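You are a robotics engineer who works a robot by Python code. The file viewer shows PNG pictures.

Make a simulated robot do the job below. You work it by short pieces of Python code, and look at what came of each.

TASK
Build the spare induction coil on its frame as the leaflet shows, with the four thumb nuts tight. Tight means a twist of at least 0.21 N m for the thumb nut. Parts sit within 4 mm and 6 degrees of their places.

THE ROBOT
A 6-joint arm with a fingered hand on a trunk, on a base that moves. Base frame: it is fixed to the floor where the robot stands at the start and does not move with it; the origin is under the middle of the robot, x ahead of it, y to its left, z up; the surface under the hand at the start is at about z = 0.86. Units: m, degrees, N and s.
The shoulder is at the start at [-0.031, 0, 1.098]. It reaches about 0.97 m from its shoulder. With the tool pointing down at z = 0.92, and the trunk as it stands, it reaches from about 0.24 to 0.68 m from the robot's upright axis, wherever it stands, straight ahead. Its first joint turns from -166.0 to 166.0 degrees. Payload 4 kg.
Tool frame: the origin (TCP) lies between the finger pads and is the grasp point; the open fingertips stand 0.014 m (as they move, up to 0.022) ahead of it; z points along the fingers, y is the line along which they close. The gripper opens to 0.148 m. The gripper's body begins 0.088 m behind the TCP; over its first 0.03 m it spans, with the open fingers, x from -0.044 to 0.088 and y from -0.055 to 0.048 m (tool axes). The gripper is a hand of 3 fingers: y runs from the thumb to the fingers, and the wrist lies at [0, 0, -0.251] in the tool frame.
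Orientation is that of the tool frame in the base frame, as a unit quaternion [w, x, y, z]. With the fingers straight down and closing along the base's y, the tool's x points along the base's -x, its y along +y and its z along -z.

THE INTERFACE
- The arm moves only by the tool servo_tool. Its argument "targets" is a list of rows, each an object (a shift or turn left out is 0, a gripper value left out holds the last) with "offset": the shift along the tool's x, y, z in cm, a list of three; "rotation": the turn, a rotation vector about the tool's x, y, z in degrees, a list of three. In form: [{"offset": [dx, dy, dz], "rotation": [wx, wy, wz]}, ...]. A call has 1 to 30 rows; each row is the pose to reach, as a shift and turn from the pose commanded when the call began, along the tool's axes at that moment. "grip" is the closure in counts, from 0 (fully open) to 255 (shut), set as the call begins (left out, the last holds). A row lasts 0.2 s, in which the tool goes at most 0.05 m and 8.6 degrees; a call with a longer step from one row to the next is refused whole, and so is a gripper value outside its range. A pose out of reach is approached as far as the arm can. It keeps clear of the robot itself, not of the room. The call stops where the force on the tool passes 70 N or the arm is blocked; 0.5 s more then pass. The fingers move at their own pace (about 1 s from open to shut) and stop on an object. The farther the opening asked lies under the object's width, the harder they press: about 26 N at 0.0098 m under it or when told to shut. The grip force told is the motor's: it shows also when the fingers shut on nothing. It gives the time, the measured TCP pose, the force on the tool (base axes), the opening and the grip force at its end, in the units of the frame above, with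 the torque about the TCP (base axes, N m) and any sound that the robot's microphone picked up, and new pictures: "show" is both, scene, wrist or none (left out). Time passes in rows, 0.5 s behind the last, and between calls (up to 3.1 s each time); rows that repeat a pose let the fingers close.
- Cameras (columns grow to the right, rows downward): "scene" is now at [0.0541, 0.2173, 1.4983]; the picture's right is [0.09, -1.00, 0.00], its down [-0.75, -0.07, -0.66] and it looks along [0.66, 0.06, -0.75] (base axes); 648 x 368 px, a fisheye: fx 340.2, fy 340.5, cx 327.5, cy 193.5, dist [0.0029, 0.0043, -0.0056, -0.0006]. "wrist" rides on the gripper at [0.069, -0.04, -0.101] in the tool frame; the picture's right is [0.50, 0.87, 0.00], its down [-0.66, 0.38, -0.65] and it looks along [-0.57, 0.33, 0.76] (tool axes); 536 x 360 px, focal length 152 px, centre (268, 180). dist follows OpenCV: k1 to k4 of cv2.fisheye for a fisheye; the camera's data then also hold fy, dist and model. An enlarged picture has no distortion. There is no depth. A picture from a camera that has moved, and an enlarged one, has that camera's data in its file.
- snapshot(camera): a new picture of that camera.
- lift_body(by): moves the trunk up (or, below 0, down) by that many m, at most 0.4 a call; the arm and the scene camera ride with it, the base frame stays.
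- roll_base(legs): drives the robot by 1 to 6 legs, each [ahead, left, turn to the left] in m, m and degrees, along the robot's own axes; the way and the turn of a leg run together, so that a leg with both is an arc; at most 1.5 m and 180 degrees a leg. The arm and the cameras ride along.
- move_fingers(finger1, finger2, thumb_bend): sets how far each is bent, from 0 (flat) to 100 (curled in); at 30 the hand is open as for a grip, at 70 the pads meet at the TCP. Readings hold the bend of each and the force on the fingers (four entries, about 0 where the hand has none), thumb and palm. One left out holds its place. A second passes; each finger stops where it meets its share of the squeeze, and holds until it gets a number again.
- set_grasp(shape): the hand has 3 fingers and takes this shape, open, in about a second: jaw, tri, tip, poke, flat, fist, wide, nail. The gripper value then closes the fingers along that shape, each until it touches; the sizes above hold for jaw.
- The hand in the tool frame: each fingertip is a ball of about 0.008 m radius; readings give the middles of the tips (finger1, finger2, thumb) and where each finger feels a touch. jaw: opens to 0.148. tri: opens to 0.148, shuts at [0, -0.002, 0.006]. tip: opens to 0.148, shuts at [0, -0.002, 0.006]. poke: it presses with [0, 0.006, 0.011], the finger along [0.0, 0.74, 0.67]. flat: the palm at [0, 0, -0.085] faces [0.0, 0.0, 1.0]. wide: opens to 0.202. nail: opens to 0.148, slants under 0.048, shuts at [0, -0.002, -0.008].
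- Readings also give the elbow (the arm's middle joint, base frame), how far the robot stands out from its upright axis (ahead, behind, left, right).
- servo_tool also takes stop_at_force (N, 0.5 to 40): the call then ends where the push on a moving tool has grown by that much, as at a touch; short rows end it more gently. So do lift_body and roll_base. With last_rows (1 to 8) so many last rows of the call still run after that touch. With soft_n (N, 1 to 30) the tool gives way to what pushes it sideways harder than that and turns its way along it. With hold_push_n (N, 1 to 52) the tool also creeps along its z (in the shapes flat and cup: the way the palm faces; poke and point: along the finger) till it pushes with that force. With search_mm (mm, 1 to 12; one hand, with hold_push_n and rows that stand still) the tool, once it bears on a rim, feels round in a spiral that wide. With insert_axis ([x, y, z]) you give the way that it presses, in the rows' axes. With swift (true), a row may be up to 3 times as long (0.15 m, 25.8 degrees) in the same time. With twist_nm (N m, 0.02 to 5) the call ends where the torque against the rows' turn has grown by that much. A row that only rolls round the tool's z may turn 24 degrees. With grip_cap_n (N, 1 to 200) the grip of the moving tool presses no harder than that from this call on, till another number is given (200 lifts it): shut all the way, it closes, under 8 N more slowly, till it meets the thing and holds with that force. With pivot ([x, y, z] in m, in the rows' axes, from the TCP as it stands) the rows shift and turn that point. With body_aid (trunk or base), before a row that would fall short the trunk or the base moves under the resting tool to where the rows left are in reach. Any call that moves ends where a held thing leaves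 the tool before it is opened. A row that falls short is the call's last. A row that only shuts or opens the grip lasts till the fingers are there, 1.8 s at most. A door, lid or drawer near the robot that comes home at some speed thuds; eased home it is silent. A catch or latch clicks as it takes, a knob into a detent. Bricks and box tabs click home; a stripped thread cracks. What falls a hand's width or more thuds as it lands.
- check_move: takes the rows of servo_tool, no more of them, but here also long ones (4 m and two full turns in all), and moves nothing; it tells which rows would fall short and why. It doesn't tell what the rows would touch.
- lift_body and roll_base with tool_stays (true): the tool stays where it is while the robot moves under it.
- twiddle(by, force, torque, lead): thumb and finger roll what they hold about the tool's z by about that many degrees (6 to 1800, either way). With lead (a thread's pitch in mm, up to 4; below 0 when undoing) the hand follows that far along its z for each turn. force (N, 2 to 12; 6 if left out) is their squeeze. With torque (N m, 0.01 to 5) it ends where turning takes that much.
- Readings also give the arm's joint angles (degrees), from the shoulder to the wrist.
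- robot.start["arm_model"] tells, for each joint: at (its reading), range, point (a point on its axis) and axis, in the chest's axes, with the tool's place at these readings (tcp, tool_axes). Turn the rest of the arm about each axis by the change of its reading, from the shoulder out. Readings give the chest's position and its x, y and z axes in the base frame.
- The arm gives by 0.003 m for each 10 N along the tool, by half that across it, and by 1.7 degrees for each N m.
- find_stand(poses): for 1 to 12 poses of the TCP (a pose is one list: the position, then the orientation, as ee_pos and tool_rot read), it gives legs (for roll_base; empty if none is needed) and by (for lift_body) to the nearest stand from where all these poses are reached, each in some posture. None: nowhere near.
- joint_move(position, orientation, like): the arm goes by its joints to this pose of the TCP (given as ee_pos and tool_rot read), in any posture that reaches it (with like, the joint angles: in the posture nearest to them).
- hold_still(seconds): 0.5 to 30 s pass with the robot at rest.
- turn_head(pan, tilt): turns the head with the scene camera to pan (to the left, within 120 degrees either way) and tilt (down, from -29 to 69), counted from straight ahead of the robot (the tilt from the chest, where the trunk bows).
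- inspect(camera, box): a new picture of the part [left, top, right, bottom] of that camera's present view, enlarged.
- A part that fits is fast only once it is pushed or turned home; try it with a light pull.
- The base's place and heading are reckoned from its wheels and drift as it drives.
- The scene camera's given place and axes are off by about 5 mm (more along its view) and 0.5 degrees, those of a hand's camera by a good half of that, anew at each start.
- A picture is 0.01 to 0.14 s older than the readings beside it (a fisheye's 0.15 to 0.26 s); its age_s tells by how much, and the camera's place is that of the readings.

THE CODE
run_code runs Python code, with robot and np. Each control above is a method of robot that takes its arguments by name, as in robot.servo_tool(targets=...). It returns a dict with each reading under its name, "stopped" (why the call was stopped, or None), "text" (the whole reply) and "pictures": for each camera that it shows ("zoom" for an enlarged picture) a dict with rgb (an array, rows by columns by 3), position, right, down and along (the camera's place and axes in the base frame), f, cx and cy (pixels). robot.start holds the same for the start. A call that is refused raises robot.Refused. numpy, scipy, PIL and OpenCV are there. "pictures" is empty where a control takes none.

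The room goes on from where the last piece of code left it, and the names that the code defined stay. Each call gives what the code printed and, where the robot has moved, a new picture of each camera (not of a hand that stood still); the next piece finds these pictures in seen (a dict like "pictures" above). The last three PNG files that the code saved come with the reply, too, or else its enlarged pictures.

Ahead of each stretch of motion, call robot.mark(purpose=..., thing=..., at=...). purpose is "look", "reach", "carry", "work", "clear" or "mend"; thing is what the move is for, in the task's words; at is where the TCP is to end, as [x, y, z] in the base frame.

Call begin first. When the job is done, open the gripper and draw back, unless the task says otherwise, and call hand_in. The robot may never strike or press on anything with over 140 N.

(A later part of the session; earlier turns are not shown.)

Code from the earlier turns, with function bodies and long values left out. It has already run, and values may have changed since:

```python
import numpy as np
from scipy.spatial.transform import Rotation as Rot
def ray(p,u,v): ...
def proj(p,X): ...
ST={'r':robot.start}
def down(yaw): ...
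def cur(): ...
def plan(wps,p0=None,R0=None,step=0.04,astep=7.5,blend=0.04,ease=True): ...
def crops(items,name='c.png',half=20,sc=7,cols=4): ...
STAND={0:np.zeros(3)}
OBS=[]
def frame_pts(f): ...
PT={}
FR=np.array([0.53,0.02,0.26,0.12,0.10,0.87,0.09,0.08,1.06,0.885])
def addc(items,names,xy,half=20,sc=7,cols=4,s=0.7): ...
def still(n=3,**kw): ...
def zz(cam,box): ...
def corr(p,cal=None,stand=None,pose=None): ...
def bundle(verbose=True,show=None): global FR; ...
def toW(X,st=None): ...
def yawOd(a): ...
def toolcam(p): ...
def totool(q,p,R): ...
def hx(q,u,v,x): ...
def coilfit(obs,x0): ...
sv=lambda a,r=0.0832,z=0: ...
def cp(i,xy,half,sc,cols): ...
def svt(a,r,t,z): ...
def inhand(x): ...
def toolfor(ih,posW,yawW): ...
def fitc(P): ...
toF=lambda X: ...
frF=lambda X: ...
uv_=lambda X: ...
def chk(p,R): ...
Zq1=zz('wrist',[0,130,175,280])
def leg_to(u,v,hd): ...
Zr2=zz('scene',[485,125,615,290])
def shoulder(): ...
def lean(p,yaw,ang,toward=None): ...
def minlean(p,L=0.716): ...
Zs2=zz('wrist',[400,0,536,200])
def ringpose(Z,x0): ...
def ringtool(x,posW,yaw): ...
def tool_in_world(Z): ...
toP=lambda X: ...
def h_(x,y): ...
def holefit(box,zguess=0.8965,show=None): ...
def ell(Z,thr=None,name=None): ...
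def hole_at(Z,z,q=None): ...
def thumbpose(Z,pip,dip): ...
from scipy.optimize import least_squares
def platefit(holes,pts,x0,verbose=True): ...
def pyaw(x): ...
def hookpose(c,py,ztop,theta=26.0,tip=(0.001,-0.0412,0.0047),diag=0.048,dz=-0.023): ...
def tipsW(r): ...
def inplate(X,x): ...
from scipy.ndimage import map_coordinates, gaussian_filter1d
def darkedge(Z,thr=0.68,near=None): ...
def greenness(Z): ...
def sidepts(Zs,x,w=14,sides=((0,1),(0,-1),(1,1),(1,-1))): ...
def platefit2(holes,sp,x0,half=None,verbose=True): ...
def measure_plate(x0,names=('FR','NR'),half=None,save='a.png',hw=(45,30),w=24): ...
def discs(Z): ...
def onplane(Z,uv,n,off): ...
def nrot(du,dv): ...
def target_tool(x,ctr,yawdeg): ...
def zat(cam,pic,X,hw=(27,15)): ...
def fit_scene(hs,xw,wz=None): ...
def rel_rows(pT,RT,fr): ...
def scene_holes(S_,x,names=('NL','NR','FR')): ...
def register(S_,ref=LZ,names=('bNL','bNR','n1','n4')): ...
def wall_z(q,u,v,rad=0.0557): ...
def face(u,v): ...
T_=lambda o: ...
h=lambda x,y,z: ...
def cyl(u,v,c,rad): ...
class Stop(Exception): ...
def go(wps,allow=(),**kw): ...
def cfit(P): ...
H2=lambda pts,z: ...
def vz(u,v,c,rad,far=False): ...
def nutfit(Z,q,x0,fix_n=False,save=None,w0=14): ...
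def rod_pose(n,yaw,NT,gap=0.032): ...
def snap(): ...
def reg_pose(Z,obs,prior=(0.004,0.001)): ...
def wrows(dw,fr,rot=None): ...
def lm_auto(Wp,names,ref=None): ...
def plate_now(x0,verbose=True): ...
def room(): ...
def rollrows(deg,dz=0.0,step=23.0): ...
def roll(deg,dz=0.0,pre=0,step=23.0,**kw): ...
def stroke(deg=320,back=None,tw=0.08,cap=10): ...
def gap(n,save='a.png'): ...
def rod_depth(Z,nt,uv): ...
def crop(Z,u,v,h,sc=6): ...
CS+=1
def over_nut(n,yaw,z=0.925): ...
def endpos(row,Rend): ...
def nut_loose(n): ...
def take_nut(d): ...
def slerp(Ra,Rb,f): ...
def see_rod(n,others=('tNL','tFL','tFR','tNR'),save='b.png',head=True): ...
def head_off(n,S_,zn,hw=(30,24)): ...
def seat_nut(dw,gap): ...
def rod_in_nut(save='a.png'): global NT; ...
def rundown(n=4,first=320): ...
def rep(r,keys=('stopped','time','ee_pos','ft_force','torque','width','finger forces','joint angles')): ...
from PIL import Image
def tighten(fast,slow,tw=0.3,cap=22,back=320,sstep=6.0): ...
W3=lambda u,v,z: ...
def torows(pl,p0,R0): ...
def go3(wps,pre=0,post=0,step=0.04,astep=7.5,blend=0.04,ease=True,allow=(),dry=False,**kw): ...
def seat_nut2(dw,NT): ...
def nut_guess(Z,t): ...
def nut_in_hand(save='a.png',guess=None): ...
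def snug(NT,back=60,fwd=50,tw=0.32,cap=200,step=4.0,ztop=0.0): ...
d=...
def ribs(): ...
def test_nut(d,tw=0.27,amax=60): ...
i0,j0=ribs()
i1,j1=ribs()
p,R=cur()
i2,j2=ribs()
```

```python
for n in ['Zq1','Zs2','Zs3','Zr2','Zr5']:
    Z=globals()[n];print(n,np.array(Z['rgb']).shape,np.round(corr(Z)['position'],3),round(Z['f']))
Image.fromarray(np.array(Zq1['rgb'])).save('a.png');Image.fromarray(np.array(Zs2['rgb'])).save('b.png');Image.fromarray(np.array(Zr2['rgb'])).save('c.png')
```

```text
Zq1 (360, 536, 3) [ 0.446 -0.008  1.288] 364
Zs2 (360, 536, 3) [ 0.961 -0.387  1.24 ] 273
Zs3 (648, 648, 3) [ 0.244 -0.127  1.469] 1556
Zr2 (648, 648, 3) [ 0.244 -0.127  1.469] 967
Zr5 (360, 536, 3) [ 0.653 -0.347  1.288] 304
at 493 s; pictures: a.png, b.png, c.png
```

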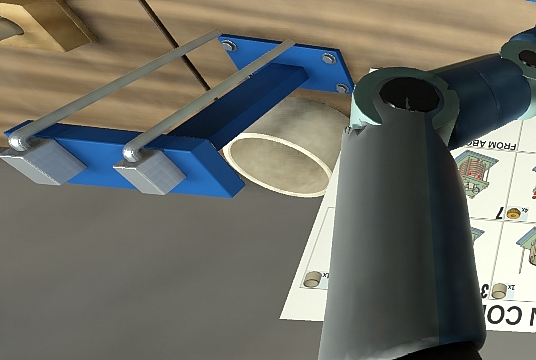

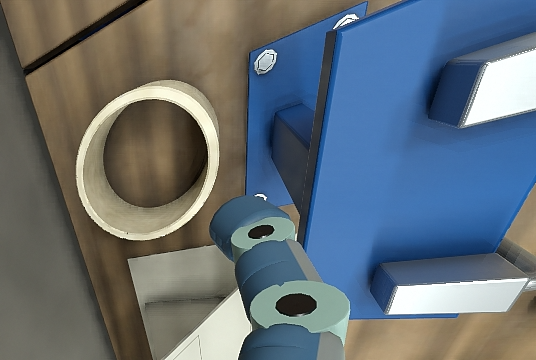

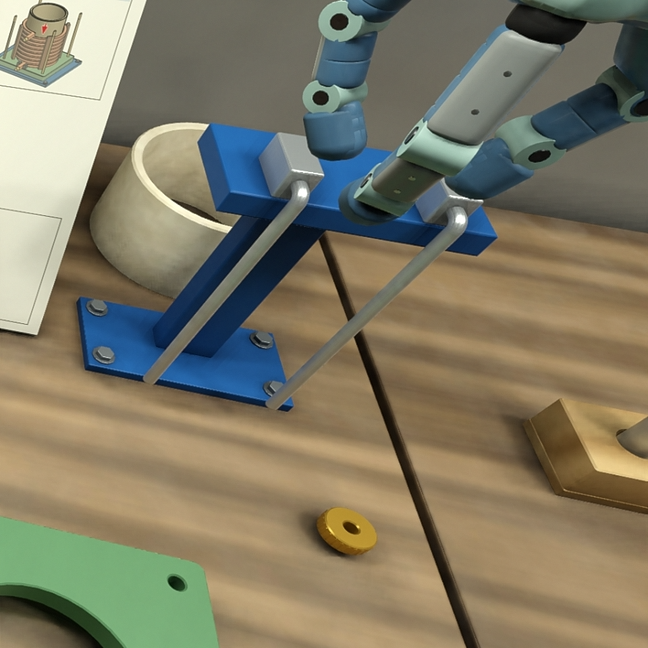

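```python
HB=np.degrees(FR[2])
def hypo(stand,poses):
    """poses: (u,v,z,psi) in bench axes, seen from a stand (u,v,hd); returned as the same relative poses at the present stand"""
    bx,by,bh=ST['r']['robot x, y, heading'];out=[]
    for u,v,z,psi in poses:
        d=Rot.from_euler('z',bh-stand[2],degrees=True).apply([u-stand[0],v-stand[1],0])
        out.append((np.array([bx+d[0],by+d[1],z]),down(psi-stand[2]+bh)))
    return out
def chk(wps):
    p0,R0=cur();res=[]
    pl=plan(wps,p0,R0,0.25,40,0.0,False)
    rows=torows(pl,p0,R0)
    t=robot.check_move(targets=rows[:30])['text'];return len(rows),t.split('\n')[0][:260]
for stand in [(0.19,-0.35,10),(0.19,-0.38,10),(0.19,-0.40,15),(0.17,-0.38,10)]:
    print(stand)
    for name,poses in [('R probe',[(0.745,-0.591,1.12,180),(0.745,-0.591,1.07,180)]),('R slot',[(0.6,-0.3,1.25,180),(0.455,-0.14,1.30,180),(0.443,-0.149,1.07,180)]),('L slot',[(0.6,-0.3,1.25,180),(0.455,-0.085,1.30,180),(0.443,-0.077,1.07,180)])]:
        print('  ',name,chk(hypo(stand,poses)))
```

```text
(0.19, -0.35, 10)
   R probe (2, 'every row is in reach')
   R slot (4, 'every row is in reach')
   L slot (4, 'every row is in reach')
(0.19, -0.38, 10)
   R probe (2, 'every row is in reach')
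   R slot (4, 'every row is in reach')
   L slot (4, 'every row is in reach')
(0.19, -0.4, 15)
   R probe (2, 'every row is in reach')
   R slot (4, 'every row is in reach')
   L slot (4, 'every row is in reach')
(0.17, -0.38, 10)
   R probe (2, 'every row is in reach')
   R slot (4, 'every row is in reach')
   L slot (4, 'every row is in reach')
at 493 s; pictures: scene, wrist
```

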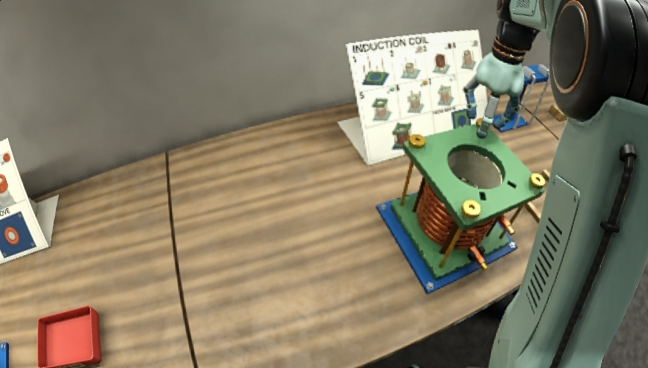

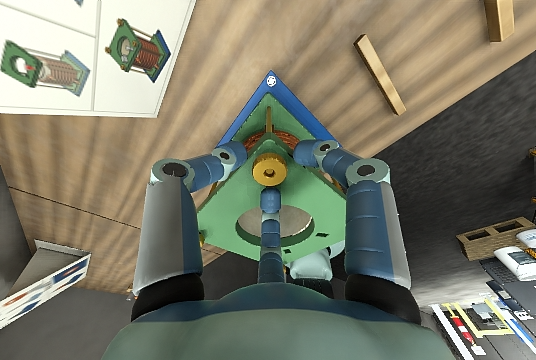

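```python
r=rep(robot.servo_tool(targets=[{'offset':[0,0,-1.2]},{'offset':[0,0,-3.8]},{'offset':[0,0,-5.5]}]))
if r['stopped']: raise Stop(r['stopped'])
leg=leg_to(0.185,-0.35,8);print(leg)
robot.mark(purpose='reach',thing='probe',at=[float(x) for x in W3(0.742,-0.51,1.075)])
r=rep(robot.roll_base(legs=[leg]));print(r['robot x, y, heading'])
CS+=1;STAND[CS]=STAND[CS-1].copy()
r=rep(robot.turn_head(pan=-5,tilt=46))
```

```text
None | 494.4 | [0.6173, -0.0349, 1.1349] | [0.0, 0.3, -1.0] | [-0.04, 0.02, 0.02] | 0.046 | [0.0, 0.1, 0.0, 0.0, 0.0, 0.0] | [38.2, 15.0, 0.0, 75.8, 6.3, 81.6, 130.7] | yaw 115.7
target [ 0.2683 -0.2891] 23.045289385145054
[-0.031021984910478907, -0.4459525501819274, 7.845289385145055]
None | 498.9 | [0.7581, -0.4102, 1.1349] | [0.2, 0.9, 0.0] | [-0.01, 0.0, -0.02] | 0.046 | [0.0, 0.0, 0.1, 0.1, 0.1, 0.1] | [38.2, 15.0, 0.0, 75.8, 6.3, 81.6, 130.7] | yaw 123.8
[0.272, -0.2963, 23.2]
None | 500.1 | [0.758, -0.4101, 1.135] | [0.1, 0.6, -0.9] | [-0.01, 0.01, -0.01] | 0.046 | [0.0, 0.0, 0.1, 0.0, 0.0, 0.0] | [38.2, 15.0, 0.0, 75.8, 6.3, 81.6, 130.7] | yaw 123.8
at 500 s; pictures: scene, wrist
```

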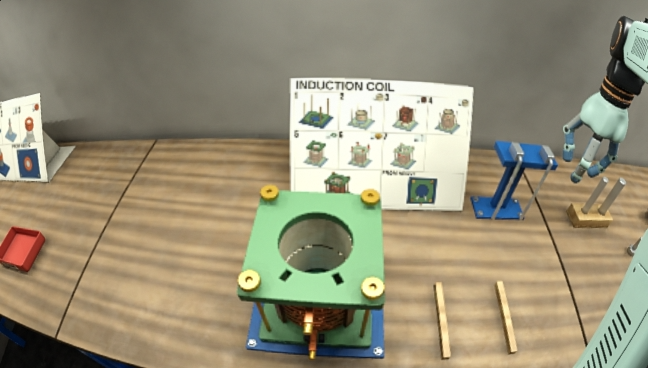

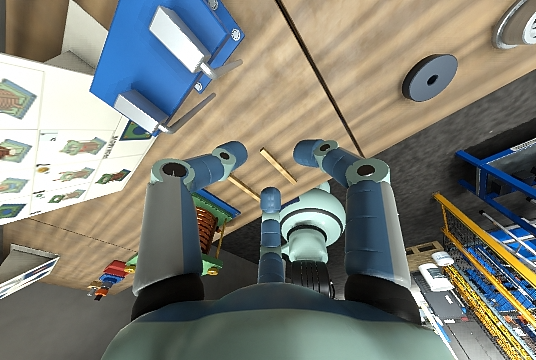

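```python
print({k:np.round(v,4).tolist() for k,v in PT.items()})
S4,W4=snap()
ZP1=zz('wrist',[100,0,260,140]);Image.fromarray(np.array(ZP1['rgb'])).resize((1072,720)).save('a.png')
ZP2=zz('scene',[480,130,580,230]);Image.fromarray(np.array(ZP2['rgb'])).resize((1000,1000)).save('b.png')
ZP3=zz('scene',[380,135,450,205]);Image.fromarray(np.array(ZP3['rgb'])).resize((1000,1000)).save('c.png')
```

```text
{'n1': [0.3614, 0.3595, 0.8789], 'n2': [0.6159, 0.2305, 0.8788], 'n3': [0.7961, 0.2783, 0.879], 'bFL': [0.5865, 0.1644, 0.8776], 'tFL': [0.5741, 0.1275, 1.0766], 'fFL': [0.5741, 0.1275, 0.8934], 'bFR': [0.6481, -0.0551, 0.8776], 'tFR': [0.6183, -0.0301, 1.0766], 'fFR': [0.6183, -0.0301, 0.8934], 'bNL': [0.3865, 0.1083, 0.8776], 'tNL': [0.4163, 0.0832, 1.0766], 'fNL': [0.4163, 0.0832, 0.8934], 'bNR': [0.4481, -0.1113, 0.8776], 'tNR': [0.4605, -0.0744, 1.0766], 'fNR': [0.4605, -0.0744, 0.8934], 'sA': [0.6022, 0.4614, 1.001], 'sB': [0.6927, 0.3859, 1.0011], 'sC': [0.7674, 0.4766, 1.0019], 'sD': [0.6771, 0.5521, 1.0023], 'cA': [0.587, 0.5018, 1.0017], 'cB': [0.6749, 0.4233, 1.0017], 'cC': [0.7536, 0.5112, 1.0018], 'cD': [0.6658, 0.5899, 1.0018], 'kFR': [0.6183, -0.0301, 1.0802], 'kFL': [0.5741, 0.1275, 1.0802], 'kNL': [0.4163, 0.0832, 1.0802], 'kNR': [0.4605, -0.0744, 1.0802], 'lBR': [0.845, -0.2298, 0.8694], 'lTR': [0.9864, -0.1851, 1.1284], 'pbFL': [0.8939, -0.2631, 0.8747], 'pbNL': [0.8479, -0.276, 0.8743], 'pbNR': [0.8856, -0.3955, 0.8697], 'ptFL': [0.8872, -0.2547, 1.0616], 'ptNL': [0.799, -0.2537, 1.0739], 'hFR': [0.6636, -0.3395, 0.8969], 'n4': [0.7766, -0.4377, 0.8794], 'pbFR': [0.9247, -0.3764, 0.8749], 'ptNR': [0.8592, -0.4053, 1.0637], 'hFL': [0.6193, -0.1815, 0.8966], 'hNL': [0.4616, -0.2259, 0.8968], 'hNR': [0.506, -0.3837, 0.8965]}
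at 500 s; pictures: a.png, b.png, c.png
```

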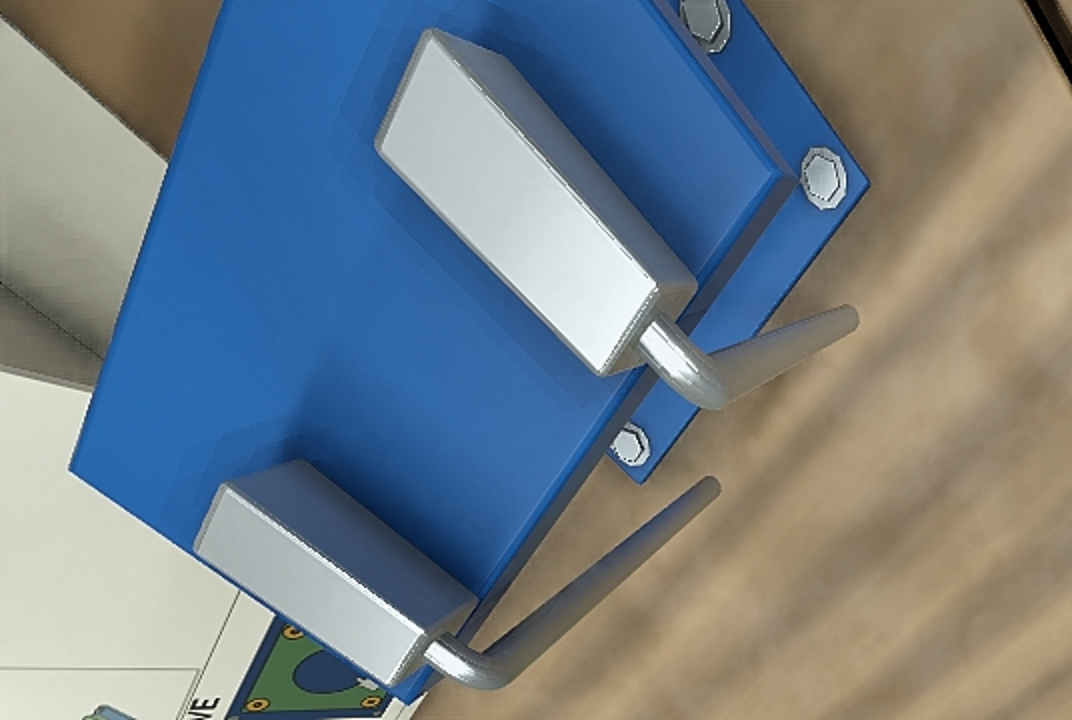

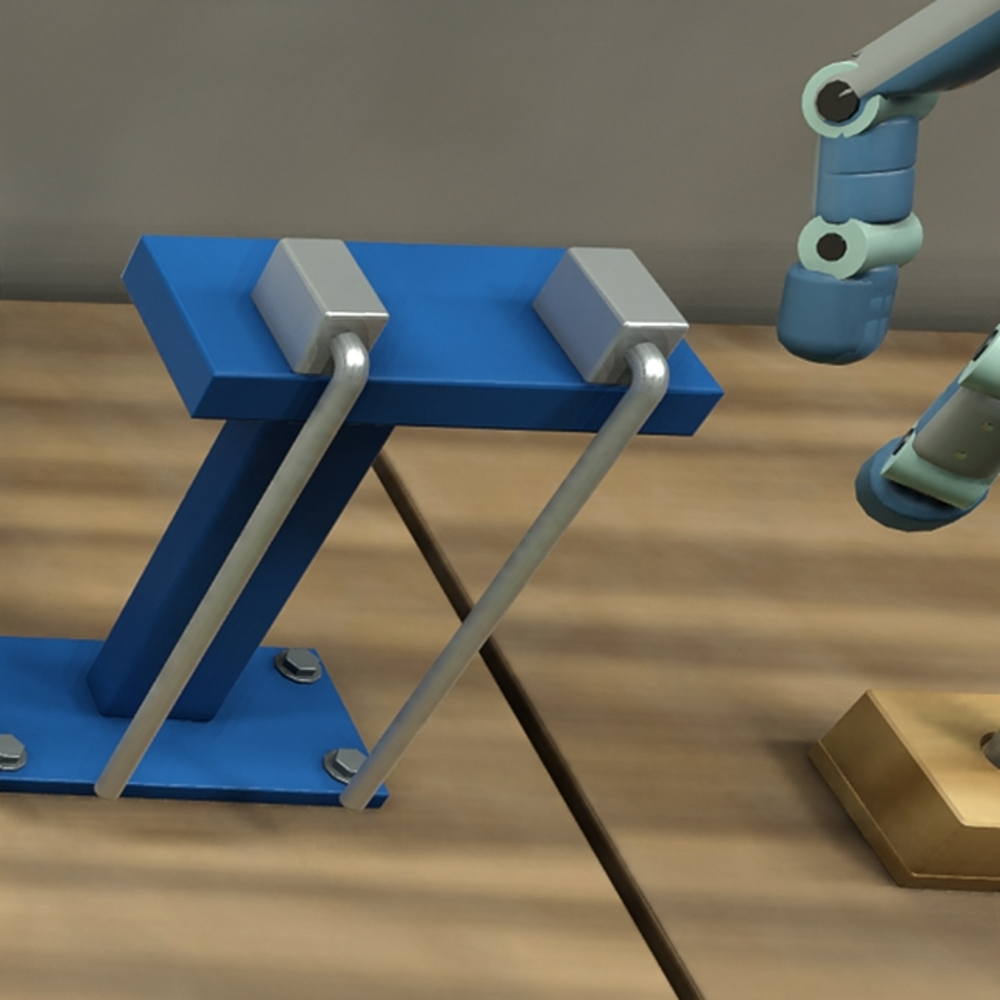

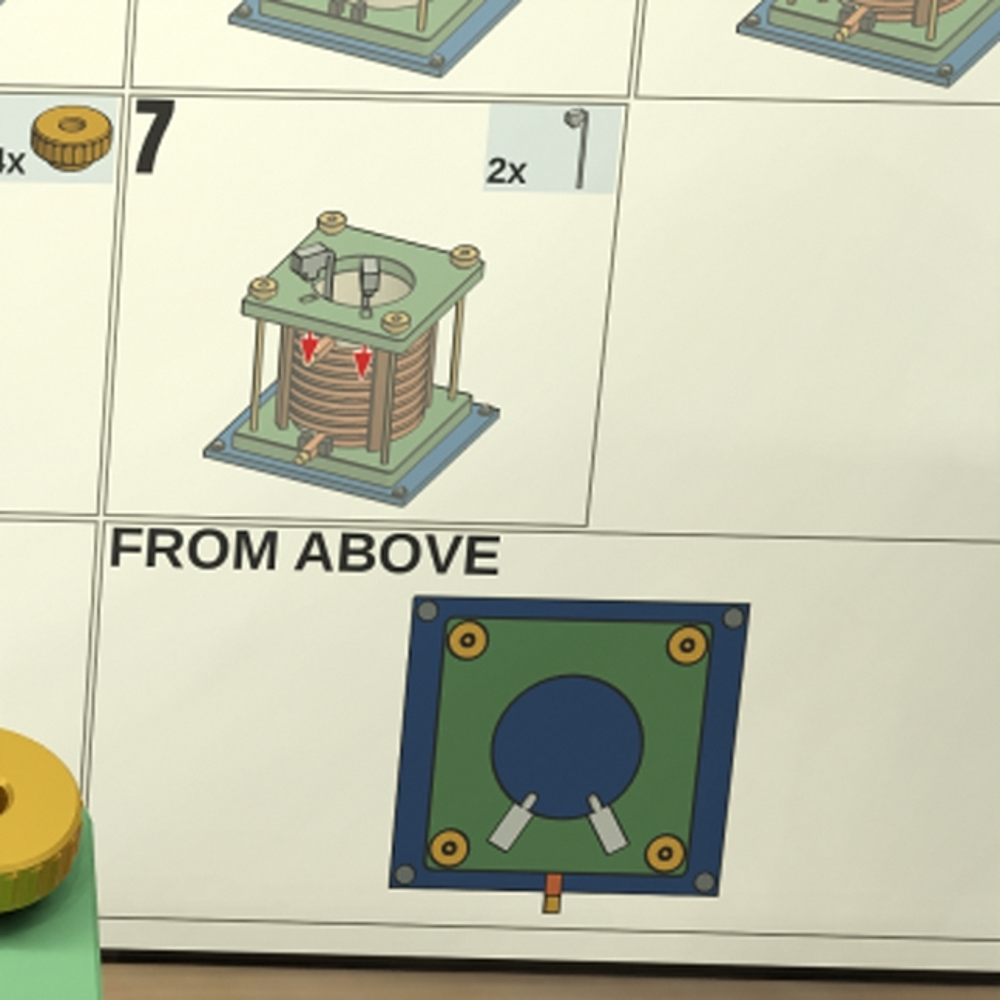

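```python
S4,W4=snap()
nm=['bNL','bNR','kNL','kNR','kFL','kFR','pbNL','pbFR']
its=[]
for n in nm:
    Z=zat('scene',S4,PT[n],(54,31));its.append((Z,*proj(corr(Z),PT[n])[0]))
crops(its,'a.png',half=75,sc=2,cols=4);print([ (np.array(i[0]['rgb']).shape,round(i[0]['f'])) for i in its])
```

```text
[((648, 648, 3), 1718), ((648, 648, 3), 1800), ((648, 648, 3), 1818), ((648, 648, 3), 1901), ((648, 648, 3), 1955), ((648, 648, 3), 1987), ((648, 648, 3), 1620), ((648, 648, 3), 1452)]
at 500 s; pictures: a.png
```

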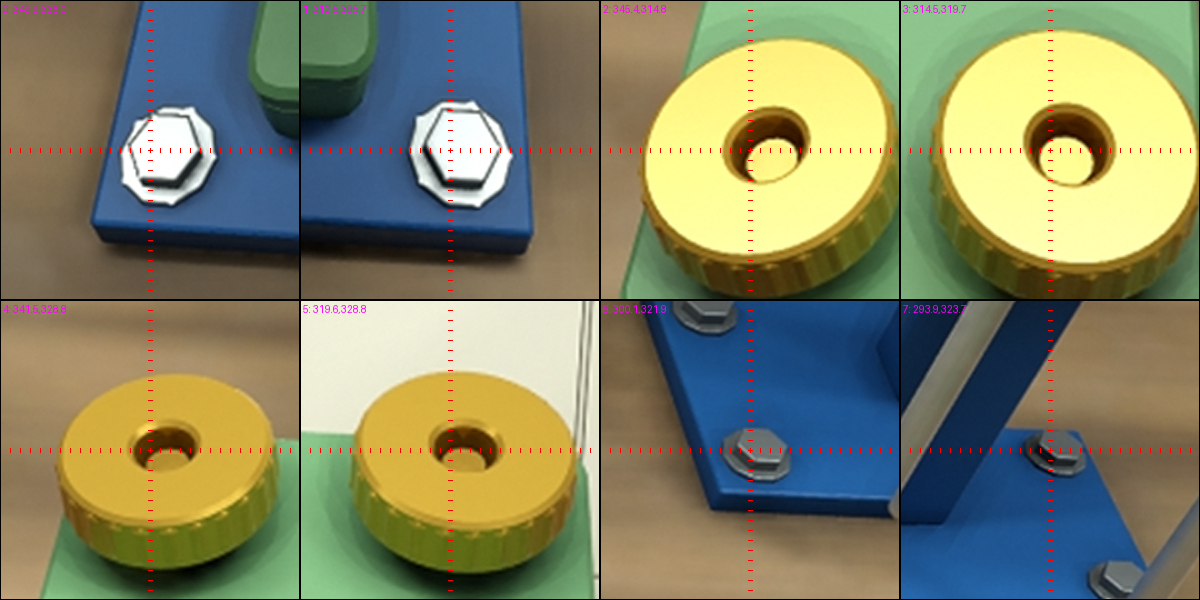

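```python
if '_fp0' not in globals(): _fp0=frame_pts
def frame_pts(f):
    P=_fp0(f)
    for k in ('NR','NL','FR','FL'): P['k'+k]=P['t'+k]+np.array([0,0,0.0036])
    return P
addc(its,nm,[(166,146),(464,145),(767,146),(1069,146),(164,446),(466,446),(760,443),(1060,443)],half=75,sc=2,cols=4,s=0.8)
bundle(show=['pbNL','pbFR'])
ZA=zz('wrist',[145,0,225,66]);ZB=zz('wrist',[110,82,190,140]);ZC=zz('scene',[500,135,564,175])
Image.fromarray(np.array(ZA['rgb'])).resize((1072,720),Image.BICUBIC).save('a.png');Image.fromarray(np.array(ZB['rgb'])).resize((1072,720),Image.BICUBIC).save('b.png');Image.fromarray(np.array(ZC['rgb'])).resize((1296,1296),Image.BICUBIC).save('c.png')
```

```text
cal {'scene': (array([ 0.06, -0.5 , -0.13]), array([ 3.2,  4.1, -2. ])), 'wrist': (array([ 0.01,  0.14, -0.01]), array([-1.9,  0.4, -1.7]))}
frame [0.5173 0.0265 0.2736 0.1039 0.114  0.8775 0.0819 0.0818 1.0765 0.8934] 15.68
stands {0: (array([0., 0.]), np.float64(0.0)), 1: (array([-0.0002, -0.003 ]), np.float64(0.17)), 2: (array([-0.0019,  0.0041]), np.float64(0.2)), 3: (array([ 0.0009, -0.0015]), np.float64(0.63)), 4: (array([0.0008, 0.0007]), np.float64(0.6))}
pbFR [ 0.9247 -0.3765  0.8753] [0.0014 0.001  0.0025]
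pbNL [ 0.8473 -0.2759  0.8754] [0.0015 0.001  0.0022]
rms 23.87 [(25, 'tNL', array([-2.8,  1.2])), (94, 'tNR', array([2.3, 4.3])), (95, 'tNL', array([-3.6,  2. ])), (98, 'kNR', array([-158. , -135.6])), (99, 'kNL', array([176.6, -54.3])), (100, 'kNR', array([113.7, -10.8])), (101, 'kNL', array([27. ,  5.8])), (102, 'kFR', array([ 42.4, -69.2])), (103, 'kFL', array([-20.4, -60. ])), (104, 'tNR', array([-3. ,  1.1])), (156, 'tFR', array([3.2, 3.1])), (157, 'tNR', array([-4.2,  3.9])), (160, 'kFR', array([-156.7,  -81.3])), (161, 'kNR', array([208.2, -89. ])), (178, 'kFR', array([-155.7,  -80.4])), (179, 'kNR', array([155.6, -80.5])), (187, 'kNL', array([-104.6,  -36.8])), (188, 'kNR', array([77.6,  6.3]))]
at 500 s; pictures: a.png, b.png, c.png
```

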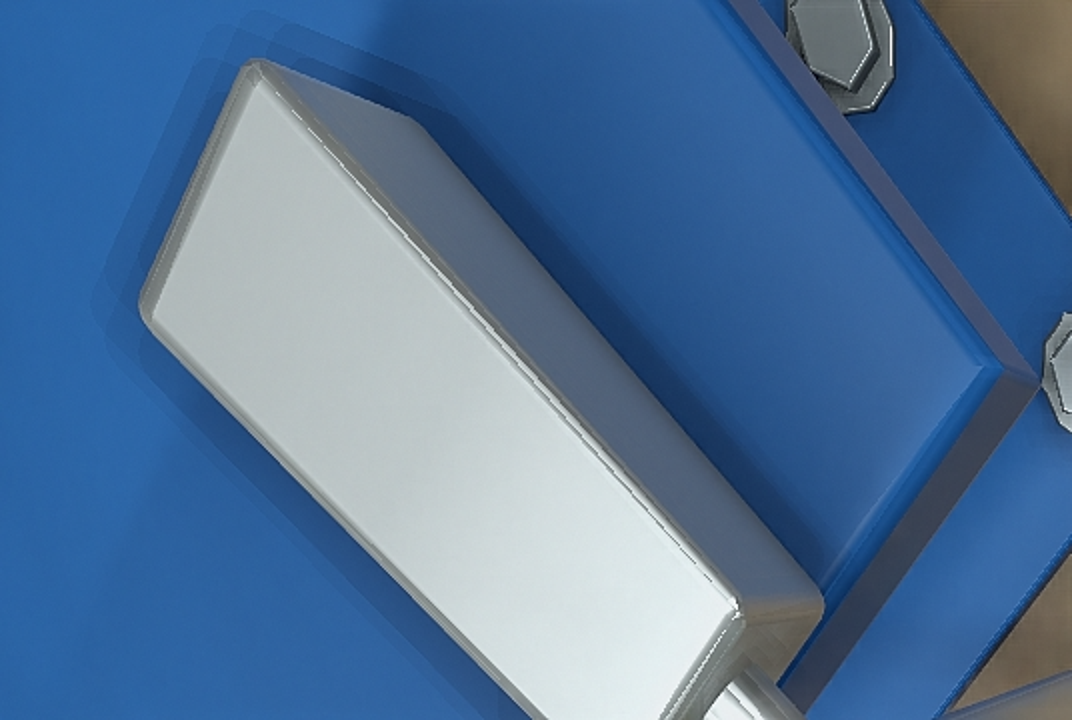

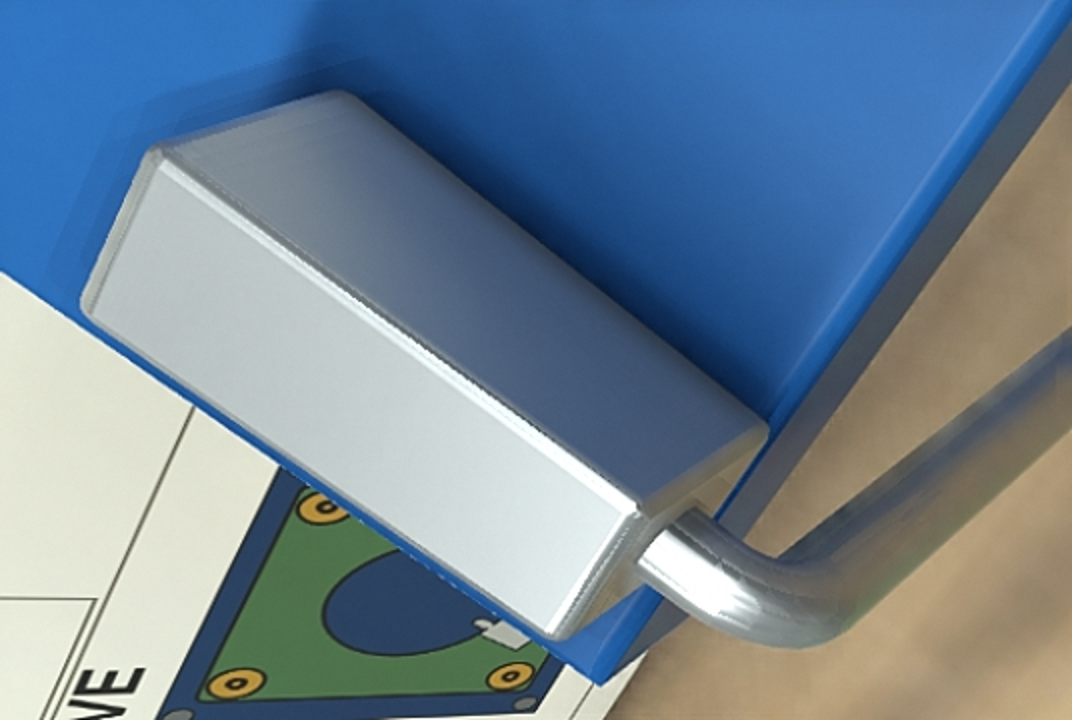

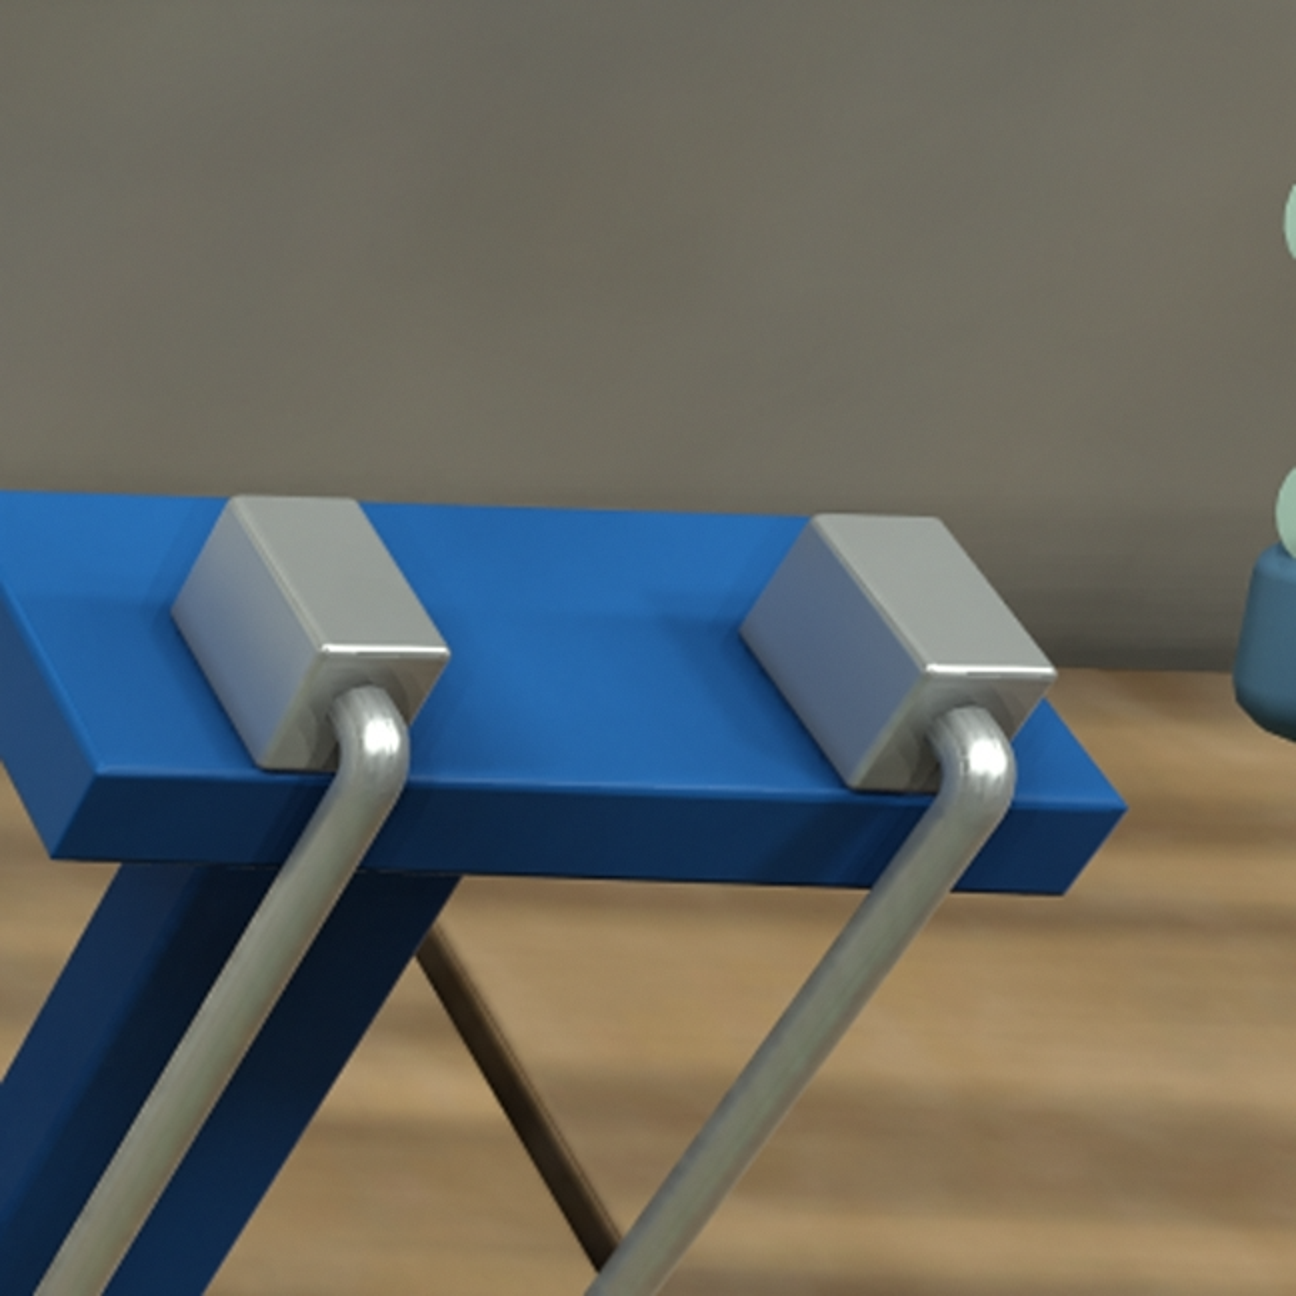

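```python
for i in range(len(OBS)-8):
    if OBS[i][0] in('kNR','kNL','kFL','kFR'): OBS[i]=('g'+OBS[i][0][1:],)+tuple(OBS[i][1:])
bundle(show=['gNL','gNR','pbNL','pbFR']);bundle(show=[])
def boxpts(c,yaw,L,Wd,H):
    R=Rot.from_euler('z',yaw);return {k:c+R.apply([sx*L/2,sy*Wd/2,-H if k[0]=='b' else 0]) for k,(sx,sy) in {t+a+b:(1 if a=='r' else -1,1 if b=='L' else -1) for t in 'tb' for a in 'rf' for b in 'LR'}.items()}
po=[(1,ZA,{'trR':(255,60),'trL':(138,312),'tfR':(745,612),'brR':(412,115),'bfR':(826,603)}),
    (0,ZB,{'trR':(155,145),'trL':(78,305),'tfR':(642,510),'tfL':(555,643),'brR':(345,88),'bfR':(770,428)}),
    (0,ZC,{'trL':(233,495),'trR':(356,499),'tfL':(322,652),'tfR':(451,655),'brL':(170,612),'bfL':(258,770)}),
    (1,ZC,{'trL':(812,514),'trR':(938,518),'tfL':(925,671),'tfR':(1058,675),'brL':(738,630),'bfL':(848,790)})]
def res(x):
    out=[]
    for i,Z,o in po:
        B=boxpts(np.r_[x[3*i:3*i+2],x[6]],x[3*i+2],*x[7:10]);q=corr(Z)
        for k,uv in o.items():
            d=ray(q,(uv[0]+.5)/2-.5,(uv[1]+.5)/2-.5);X=B[k]-(x[10:13] if Z is ZC else 0)-q['position'];out+=list(np.cross(X,d)*1e3)
    return np.r_[out,x[10:13]/0.004]
x0=np.r_[toW(W3(0.742,-0.51,0))[:2],FR[2],toW(W3(0.742,-0.59,0))[:2],FR[2],1.085,0.038,0.017,0.02,0,0,0]
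r_=least_squares(res,x0,x_scale=0.01);x=r_.x
print('left',uv_(x[0:2]),np.degrees(x[2]-FR[2]),'right',uv_(x[3:5]),np.degrees(x[5]-FR[2]),'top',x[6],'LWH',x[7:10],'head cam shift',x[10:13],'rms',np.sqrt((r_.fun**2).mean()))
PH=x.copy()
```

```text
cal {'scene': (array([ 0.05, -0.51, -0.11]), array([ 3.4,  3.9, -1.8])), 'wrist': (array([ 0.03,  0.14, -0.01]), array([-2. ,  0.5, -1.6]))}
frame [0.5173 0.0265 0.2735 0.1039 0.114  0.8776 0.0819 0.0819 1.0767 0.8935] 15.67
stands {0: (array([0., 0.]), np.float64(0.0)), 1: (array([-0.0001, -0.0028]), np.float64(0.16)), 2: (array([-0.0019,  0.0042]), np.float64(0.2)), 3: (array([ 0.0008, -0.0013]), np.float64(0.63)), 4: (array([0.0004, 0.0004]), np.float64(0.62))}
gNL [0.4447 0.0683 1.033 ] [0.0005 0.0005 0.0019]
gNR [ 0.4765 -0.0447  1.0321] [0.0005 0.0005 0.0018]
pbFR [ 0.9247 -0.3764  0.8754] [0.0013 0.001  0.0024]
pbNL [ 0.848  -0.2759  0.8746] [0.0014 0.001  0.0022]
rms 0.48 [(25, 'tNL', array([-2.8,  1.2])), (81, 'n2', array([0.9, 2.7]))]
cal {'scene': (array([ 0.05, -0.51, -0.11]), array([ 3.4,  3.9, -1.8])), 'wrist': (array([ 0.03,  0.14, -0.01]), array([-2. ,  0.5, -1.6]))}
frame [0.5173 0.0265 0.2735 0.1039 0.114  0.8776 0.0819 0.0819 1.0767 0.8935] 15.67
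stands {0: (array([0., 0.]), np.float64(0.0)), 1: (array([-0.0001, -0.0028]), np.float64(0.16)), 2: (array([-0.0019,  0.0042]), np.float64(0.2)), 3: (array([ 0.0008, -0.0013]), np.float64(0.63)), 4: (array([0.0004, 0.0004]), np.float64(0.62))}
rms 0.48 [(25, 'tNL', array([-2.8,  1.2])), (81, 'n2', array([0.9, 2.7]))]
left [ 0.7369 -0.5147] -0.3684813943722619 right [ 0.737  -0.5946] -0.3433313887751822 top 1.0837963728425846 LWH [0.0351 0.017  0.0208] head cam shift [-0.0009 -0.0019  0.0006] rms 0.12440548506459703
at 500 s; pictures: none, as the robot has not moved
```

```python
Pn=W3(0.7369+0.0055,-0.5147,1.110);Rn=down(yawOd(HB+90))
wps=[(W3(0.72,-0.53,1.128),down(yawOd(HB+93))),(Pn,Rn)]
if go3(wps,post=1,dry=True):
    robot.mark(purpose='reach',thing='probe',at=[float(Pn[0]),float(Pn[1]),1.080])
    go3(wps,post=1)
    ZH=zz('wrist',[226,122,310,178]);Image.fromarray(np.array(ZH['rgb'])).resize((1072,720),Image.BICUBIC).save('a.png')
```

```text
trim [-0.8  0.2  0.3] rows 6
every row is in reach
fingertips at the last pose, as now bent (base frame): [[0.842, -0.336, 1.104], [0.828, -0.285, 1.104], [0.879, -0.298, 1.104]]
trim [-0.8  0.2  0.3] rows 6
None | 501.6 | [0.849, -0.3055, 1.1086] | [-0.3, 0.1, -0.3] | [-0.01, 0.0, 0.0] | 0.046 | [0.0, 0.0, 0.0, 0.0, 0.1, 0.0] | [25.0, 29.1, 0.0, 55.2, 4.0, 86.5, 163.3] | yaw 105.0
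at 502 s; pictures: scene, wrist, a.png
```

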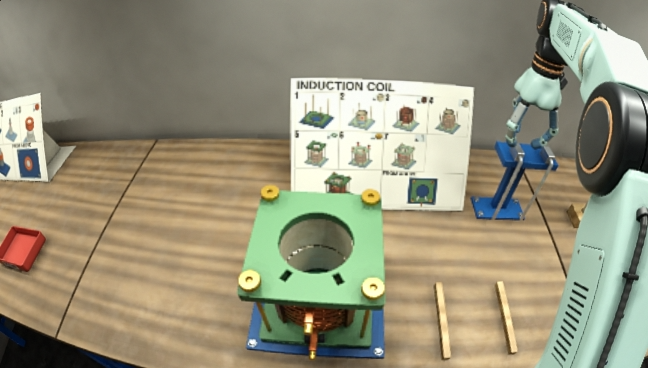

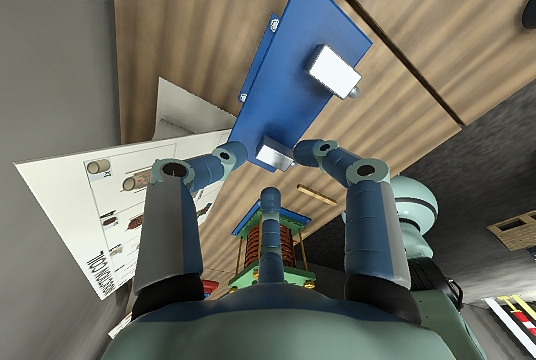

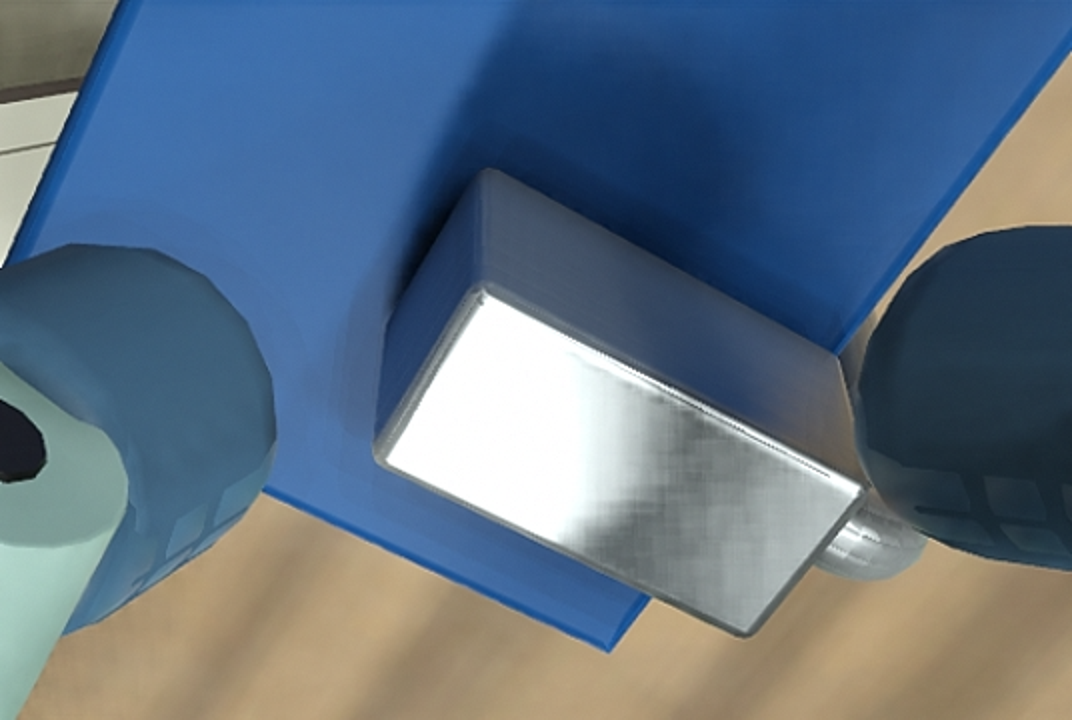

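```python
RH0=Rot.from_matrix(np.array([[0,-1,0],[-1,0,0],[0,0,-1]],float).T)   # head axes (rear,left,up) in the tool
BOX=boxpts(np.zeros(3),0,*PH[7:10])
def head_fit(Z,o,z0=0.0,level=True,extra=None):
    t=toolcam(Z)
    def res(y):
        R=Rot.from_rotvec(y[3:])*RH0;out=[]
        for k,uv in o.items(): out+=list((proj(t,y[:3]+R.apply(BOX[k]))[0]-((np.array(uv)+.5)/2-.5)))
        if extra: out+=list(extra(y[:3],R))
        return np.r_[out,y[3:5]/(0.003 if level else 0.2)]
    r=least_squares(res,np.r_[0,0.005,z0,0,0,0],x_scale=[1,1,1,30,30,30]);y=r.x
    print('head top in tool',(y[:3]*1e3).round(1),'rot',np.degrees(y[3:]).round(1),'res',r.fun[:2*len(o)].round(1));return y
y=head_fit(ZH,{'trR':(483,284),'trL':(374,458),'tfR':(866,487),'tfL':(748,638),'brR':(486,168),'bfR':(838,357),'brL':(388,322)},0.025)
pw,Rw=tool_in_world(ZH);print(uv_(pw+Rw.apply(y[:3])))
print(ST['r']['bend'],ST['r']['fingertips'])
```

```text
head top in tool [-0.4  5.5 26.8] rot [ 0.  -0.   0.3] res [-0.9  0.6  0.4 -0.8  1.1  1.  -0.7 -1.   0.1 -2.  -0.6  0.1  0.7  2. ]
[ 0.7357 -0.514   1.0813]
[58.0, 58.0, 57.0] [[0.0276, 0.0154, 0.0055], [-0.026, 0.0163, 0.006], [-0.0002, -0.0297, 0.0057]]
at 502 s; pictures: none, as the robot has not moved
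```

```python
mv=(y[:3]-np.array([0.0,0.0058,-0.003]))*100
r=rep(robot.servo_tool(targets=[{'offset':[float(mv[0]*a),float(mv[1]*a),float(mv[2]*b)]} for a,b in [(0.7,0.45),(1,0.85),(1,1)]],grip_cap_n=16))
if r['stopped']: raise Stop(r['stopped'])
r=rep(robot.move_fingers(finger1=70,finger2=70,thumb_bend=65.5))
print(r['bend'],r['fingertips'],r['touch'])
ZH=zz('wrist',[232,136,316,192]);Image.fromarray(np.array(ZH['rgb'])).resize((1072,720),Image.BICUBIC).save('a.png')
```

```text
None | 502.7 | [0.8504, -0.3064, 1.0805] | [0.9, -0.2, 0.1] | [0.0, 0.0, -0.01] | 0.046 | [0.0, 0.1, 0.0, 0.0, 0.0, 0.0] | [24.8, 29.2, 0.0, 59.6, 4.1, 82.0, 163.1] | yaw 105.1
None | 503.9 | [0.8504, -0.3065, 1.0804] | [-0.9, 0.0, 0.1] | [-0.02, -0.01, -0.03] | 0.015 | [3.2, 3.1, 0.0, 0.0, 1.9, 0.0] | [24.8, 29.2, 0.0, 59.6, 4.1, 82.0, 163.1] | yaw 105.1 | mean force: [0.24, -0.09, -0.07]
[64.0, 64.0, 64.0] [[0.0152, 0.008, 0.0095], [-0.0148, 0.0079, 0.0088], [0.0001, -0.0169, 0.0062]] [[0.0096, 0.0072, 0.01], [-0.0084, 0.0084, 0.0092], [0.0002, -0.0105, 0.0062]]
at 504 s; pictures: scene, wrist, a.png
```

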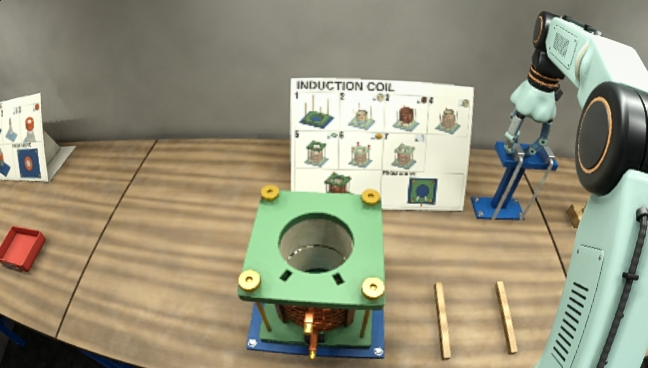

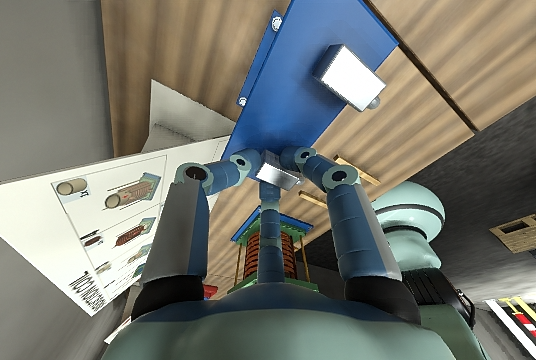

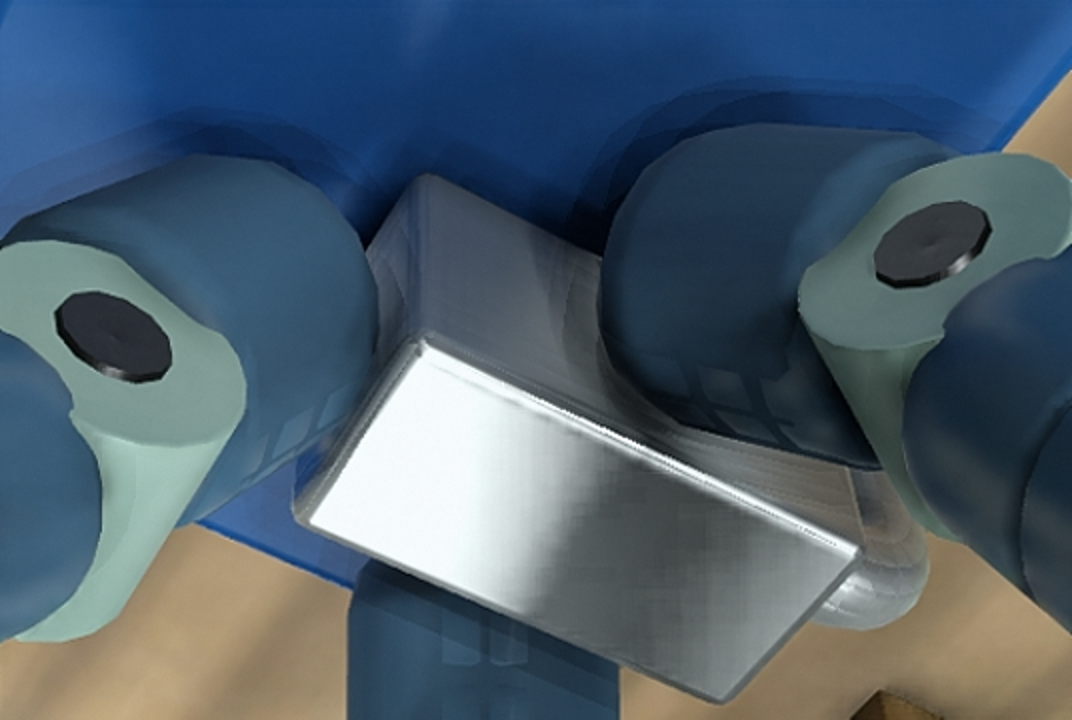

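```python
r=still(2)
print(r['bend'],r['fingertips'],r['touch'],r['finger_force'])
```

```text
None | 504.5 | [0.8503, -0.3066, 1.081] | [0.2, 0.0, 1.6] | [-0.04, 0.0, 0.01] | 0.0147 | [4.2, 3.6, 0.0, 0.0, 2.4, 0.1] | [24.8, 29.2, 0.0, 59.5, 4.0, 82.1, 163.1] | yaw 105.1 | mean force: [-0.6, -0.41, 0.77]
[64.0, 64.0, 66.0] [[0.0152, 0.008, 0.0095], [-0.0148, 0.0079, 0.0088], [0.0001, -0.0169, 0.0062]] [[0.0089, 0.0078, 0.0093], [-0.0088, 0.008, 0.0091], [0.0002, -0.011, 0.0057]] 4.9
at 504 s; pictures: scene, wrist
```

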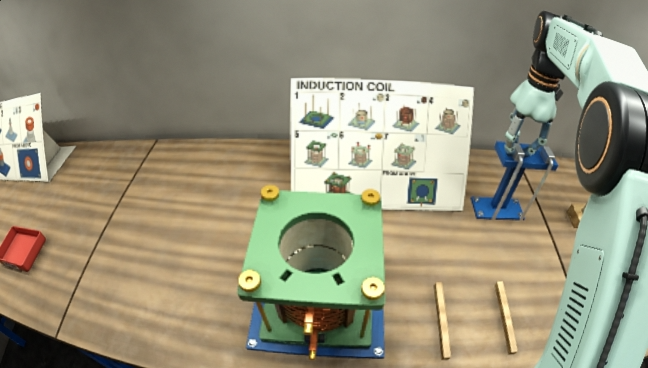

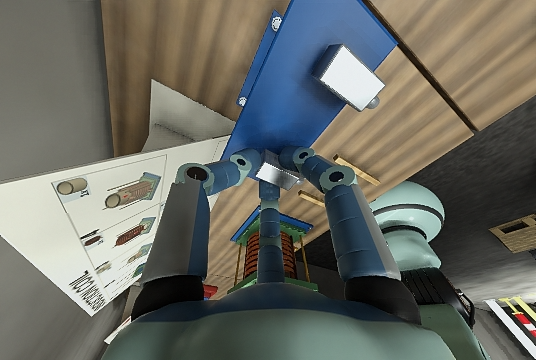

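```python
r=rep(robot.move_fingers(finger1=82,finger2=82,thumb_bend=69))
print(r['bend'],r['fingertips'],r['touch'],r['finger_force'])
ZH=zz('wrist',[232,136,316,192]);Image.fromarray(np.array(ZH['rgb'])).resize((1072,720),Image.BICUBIC).save('a.png')
```

```text
None | 505.4 | [0.8547, -0.3049, 1.082] | [7.5, 2.4, 3.9] | [0.01, -0.06, -0.04] | 0.0088 | [6.5, 6.0, 0.1, 0.0, 14.3, 0.1] | [24.7, 29.3, 0.0, 59.2, 4.1, 81.9, 163.1] | yaw 105.1 | mean force: [3.23, 0.43, 2.63]
[64.0, 65.0, 69.0] [[0.0152, 0.0066, 0.0086], [-0.0144, 0.0075, 0.0093], [0.0004, -0.0115, 0.007]] [[0.0092, 0.0078, 0.0091], [-0.0092, 0.0071, 0.0087], [0.0007, -0.0061, 0.0077]] 13.5
at 505 s; pictures: scene, wrist, a.png
```

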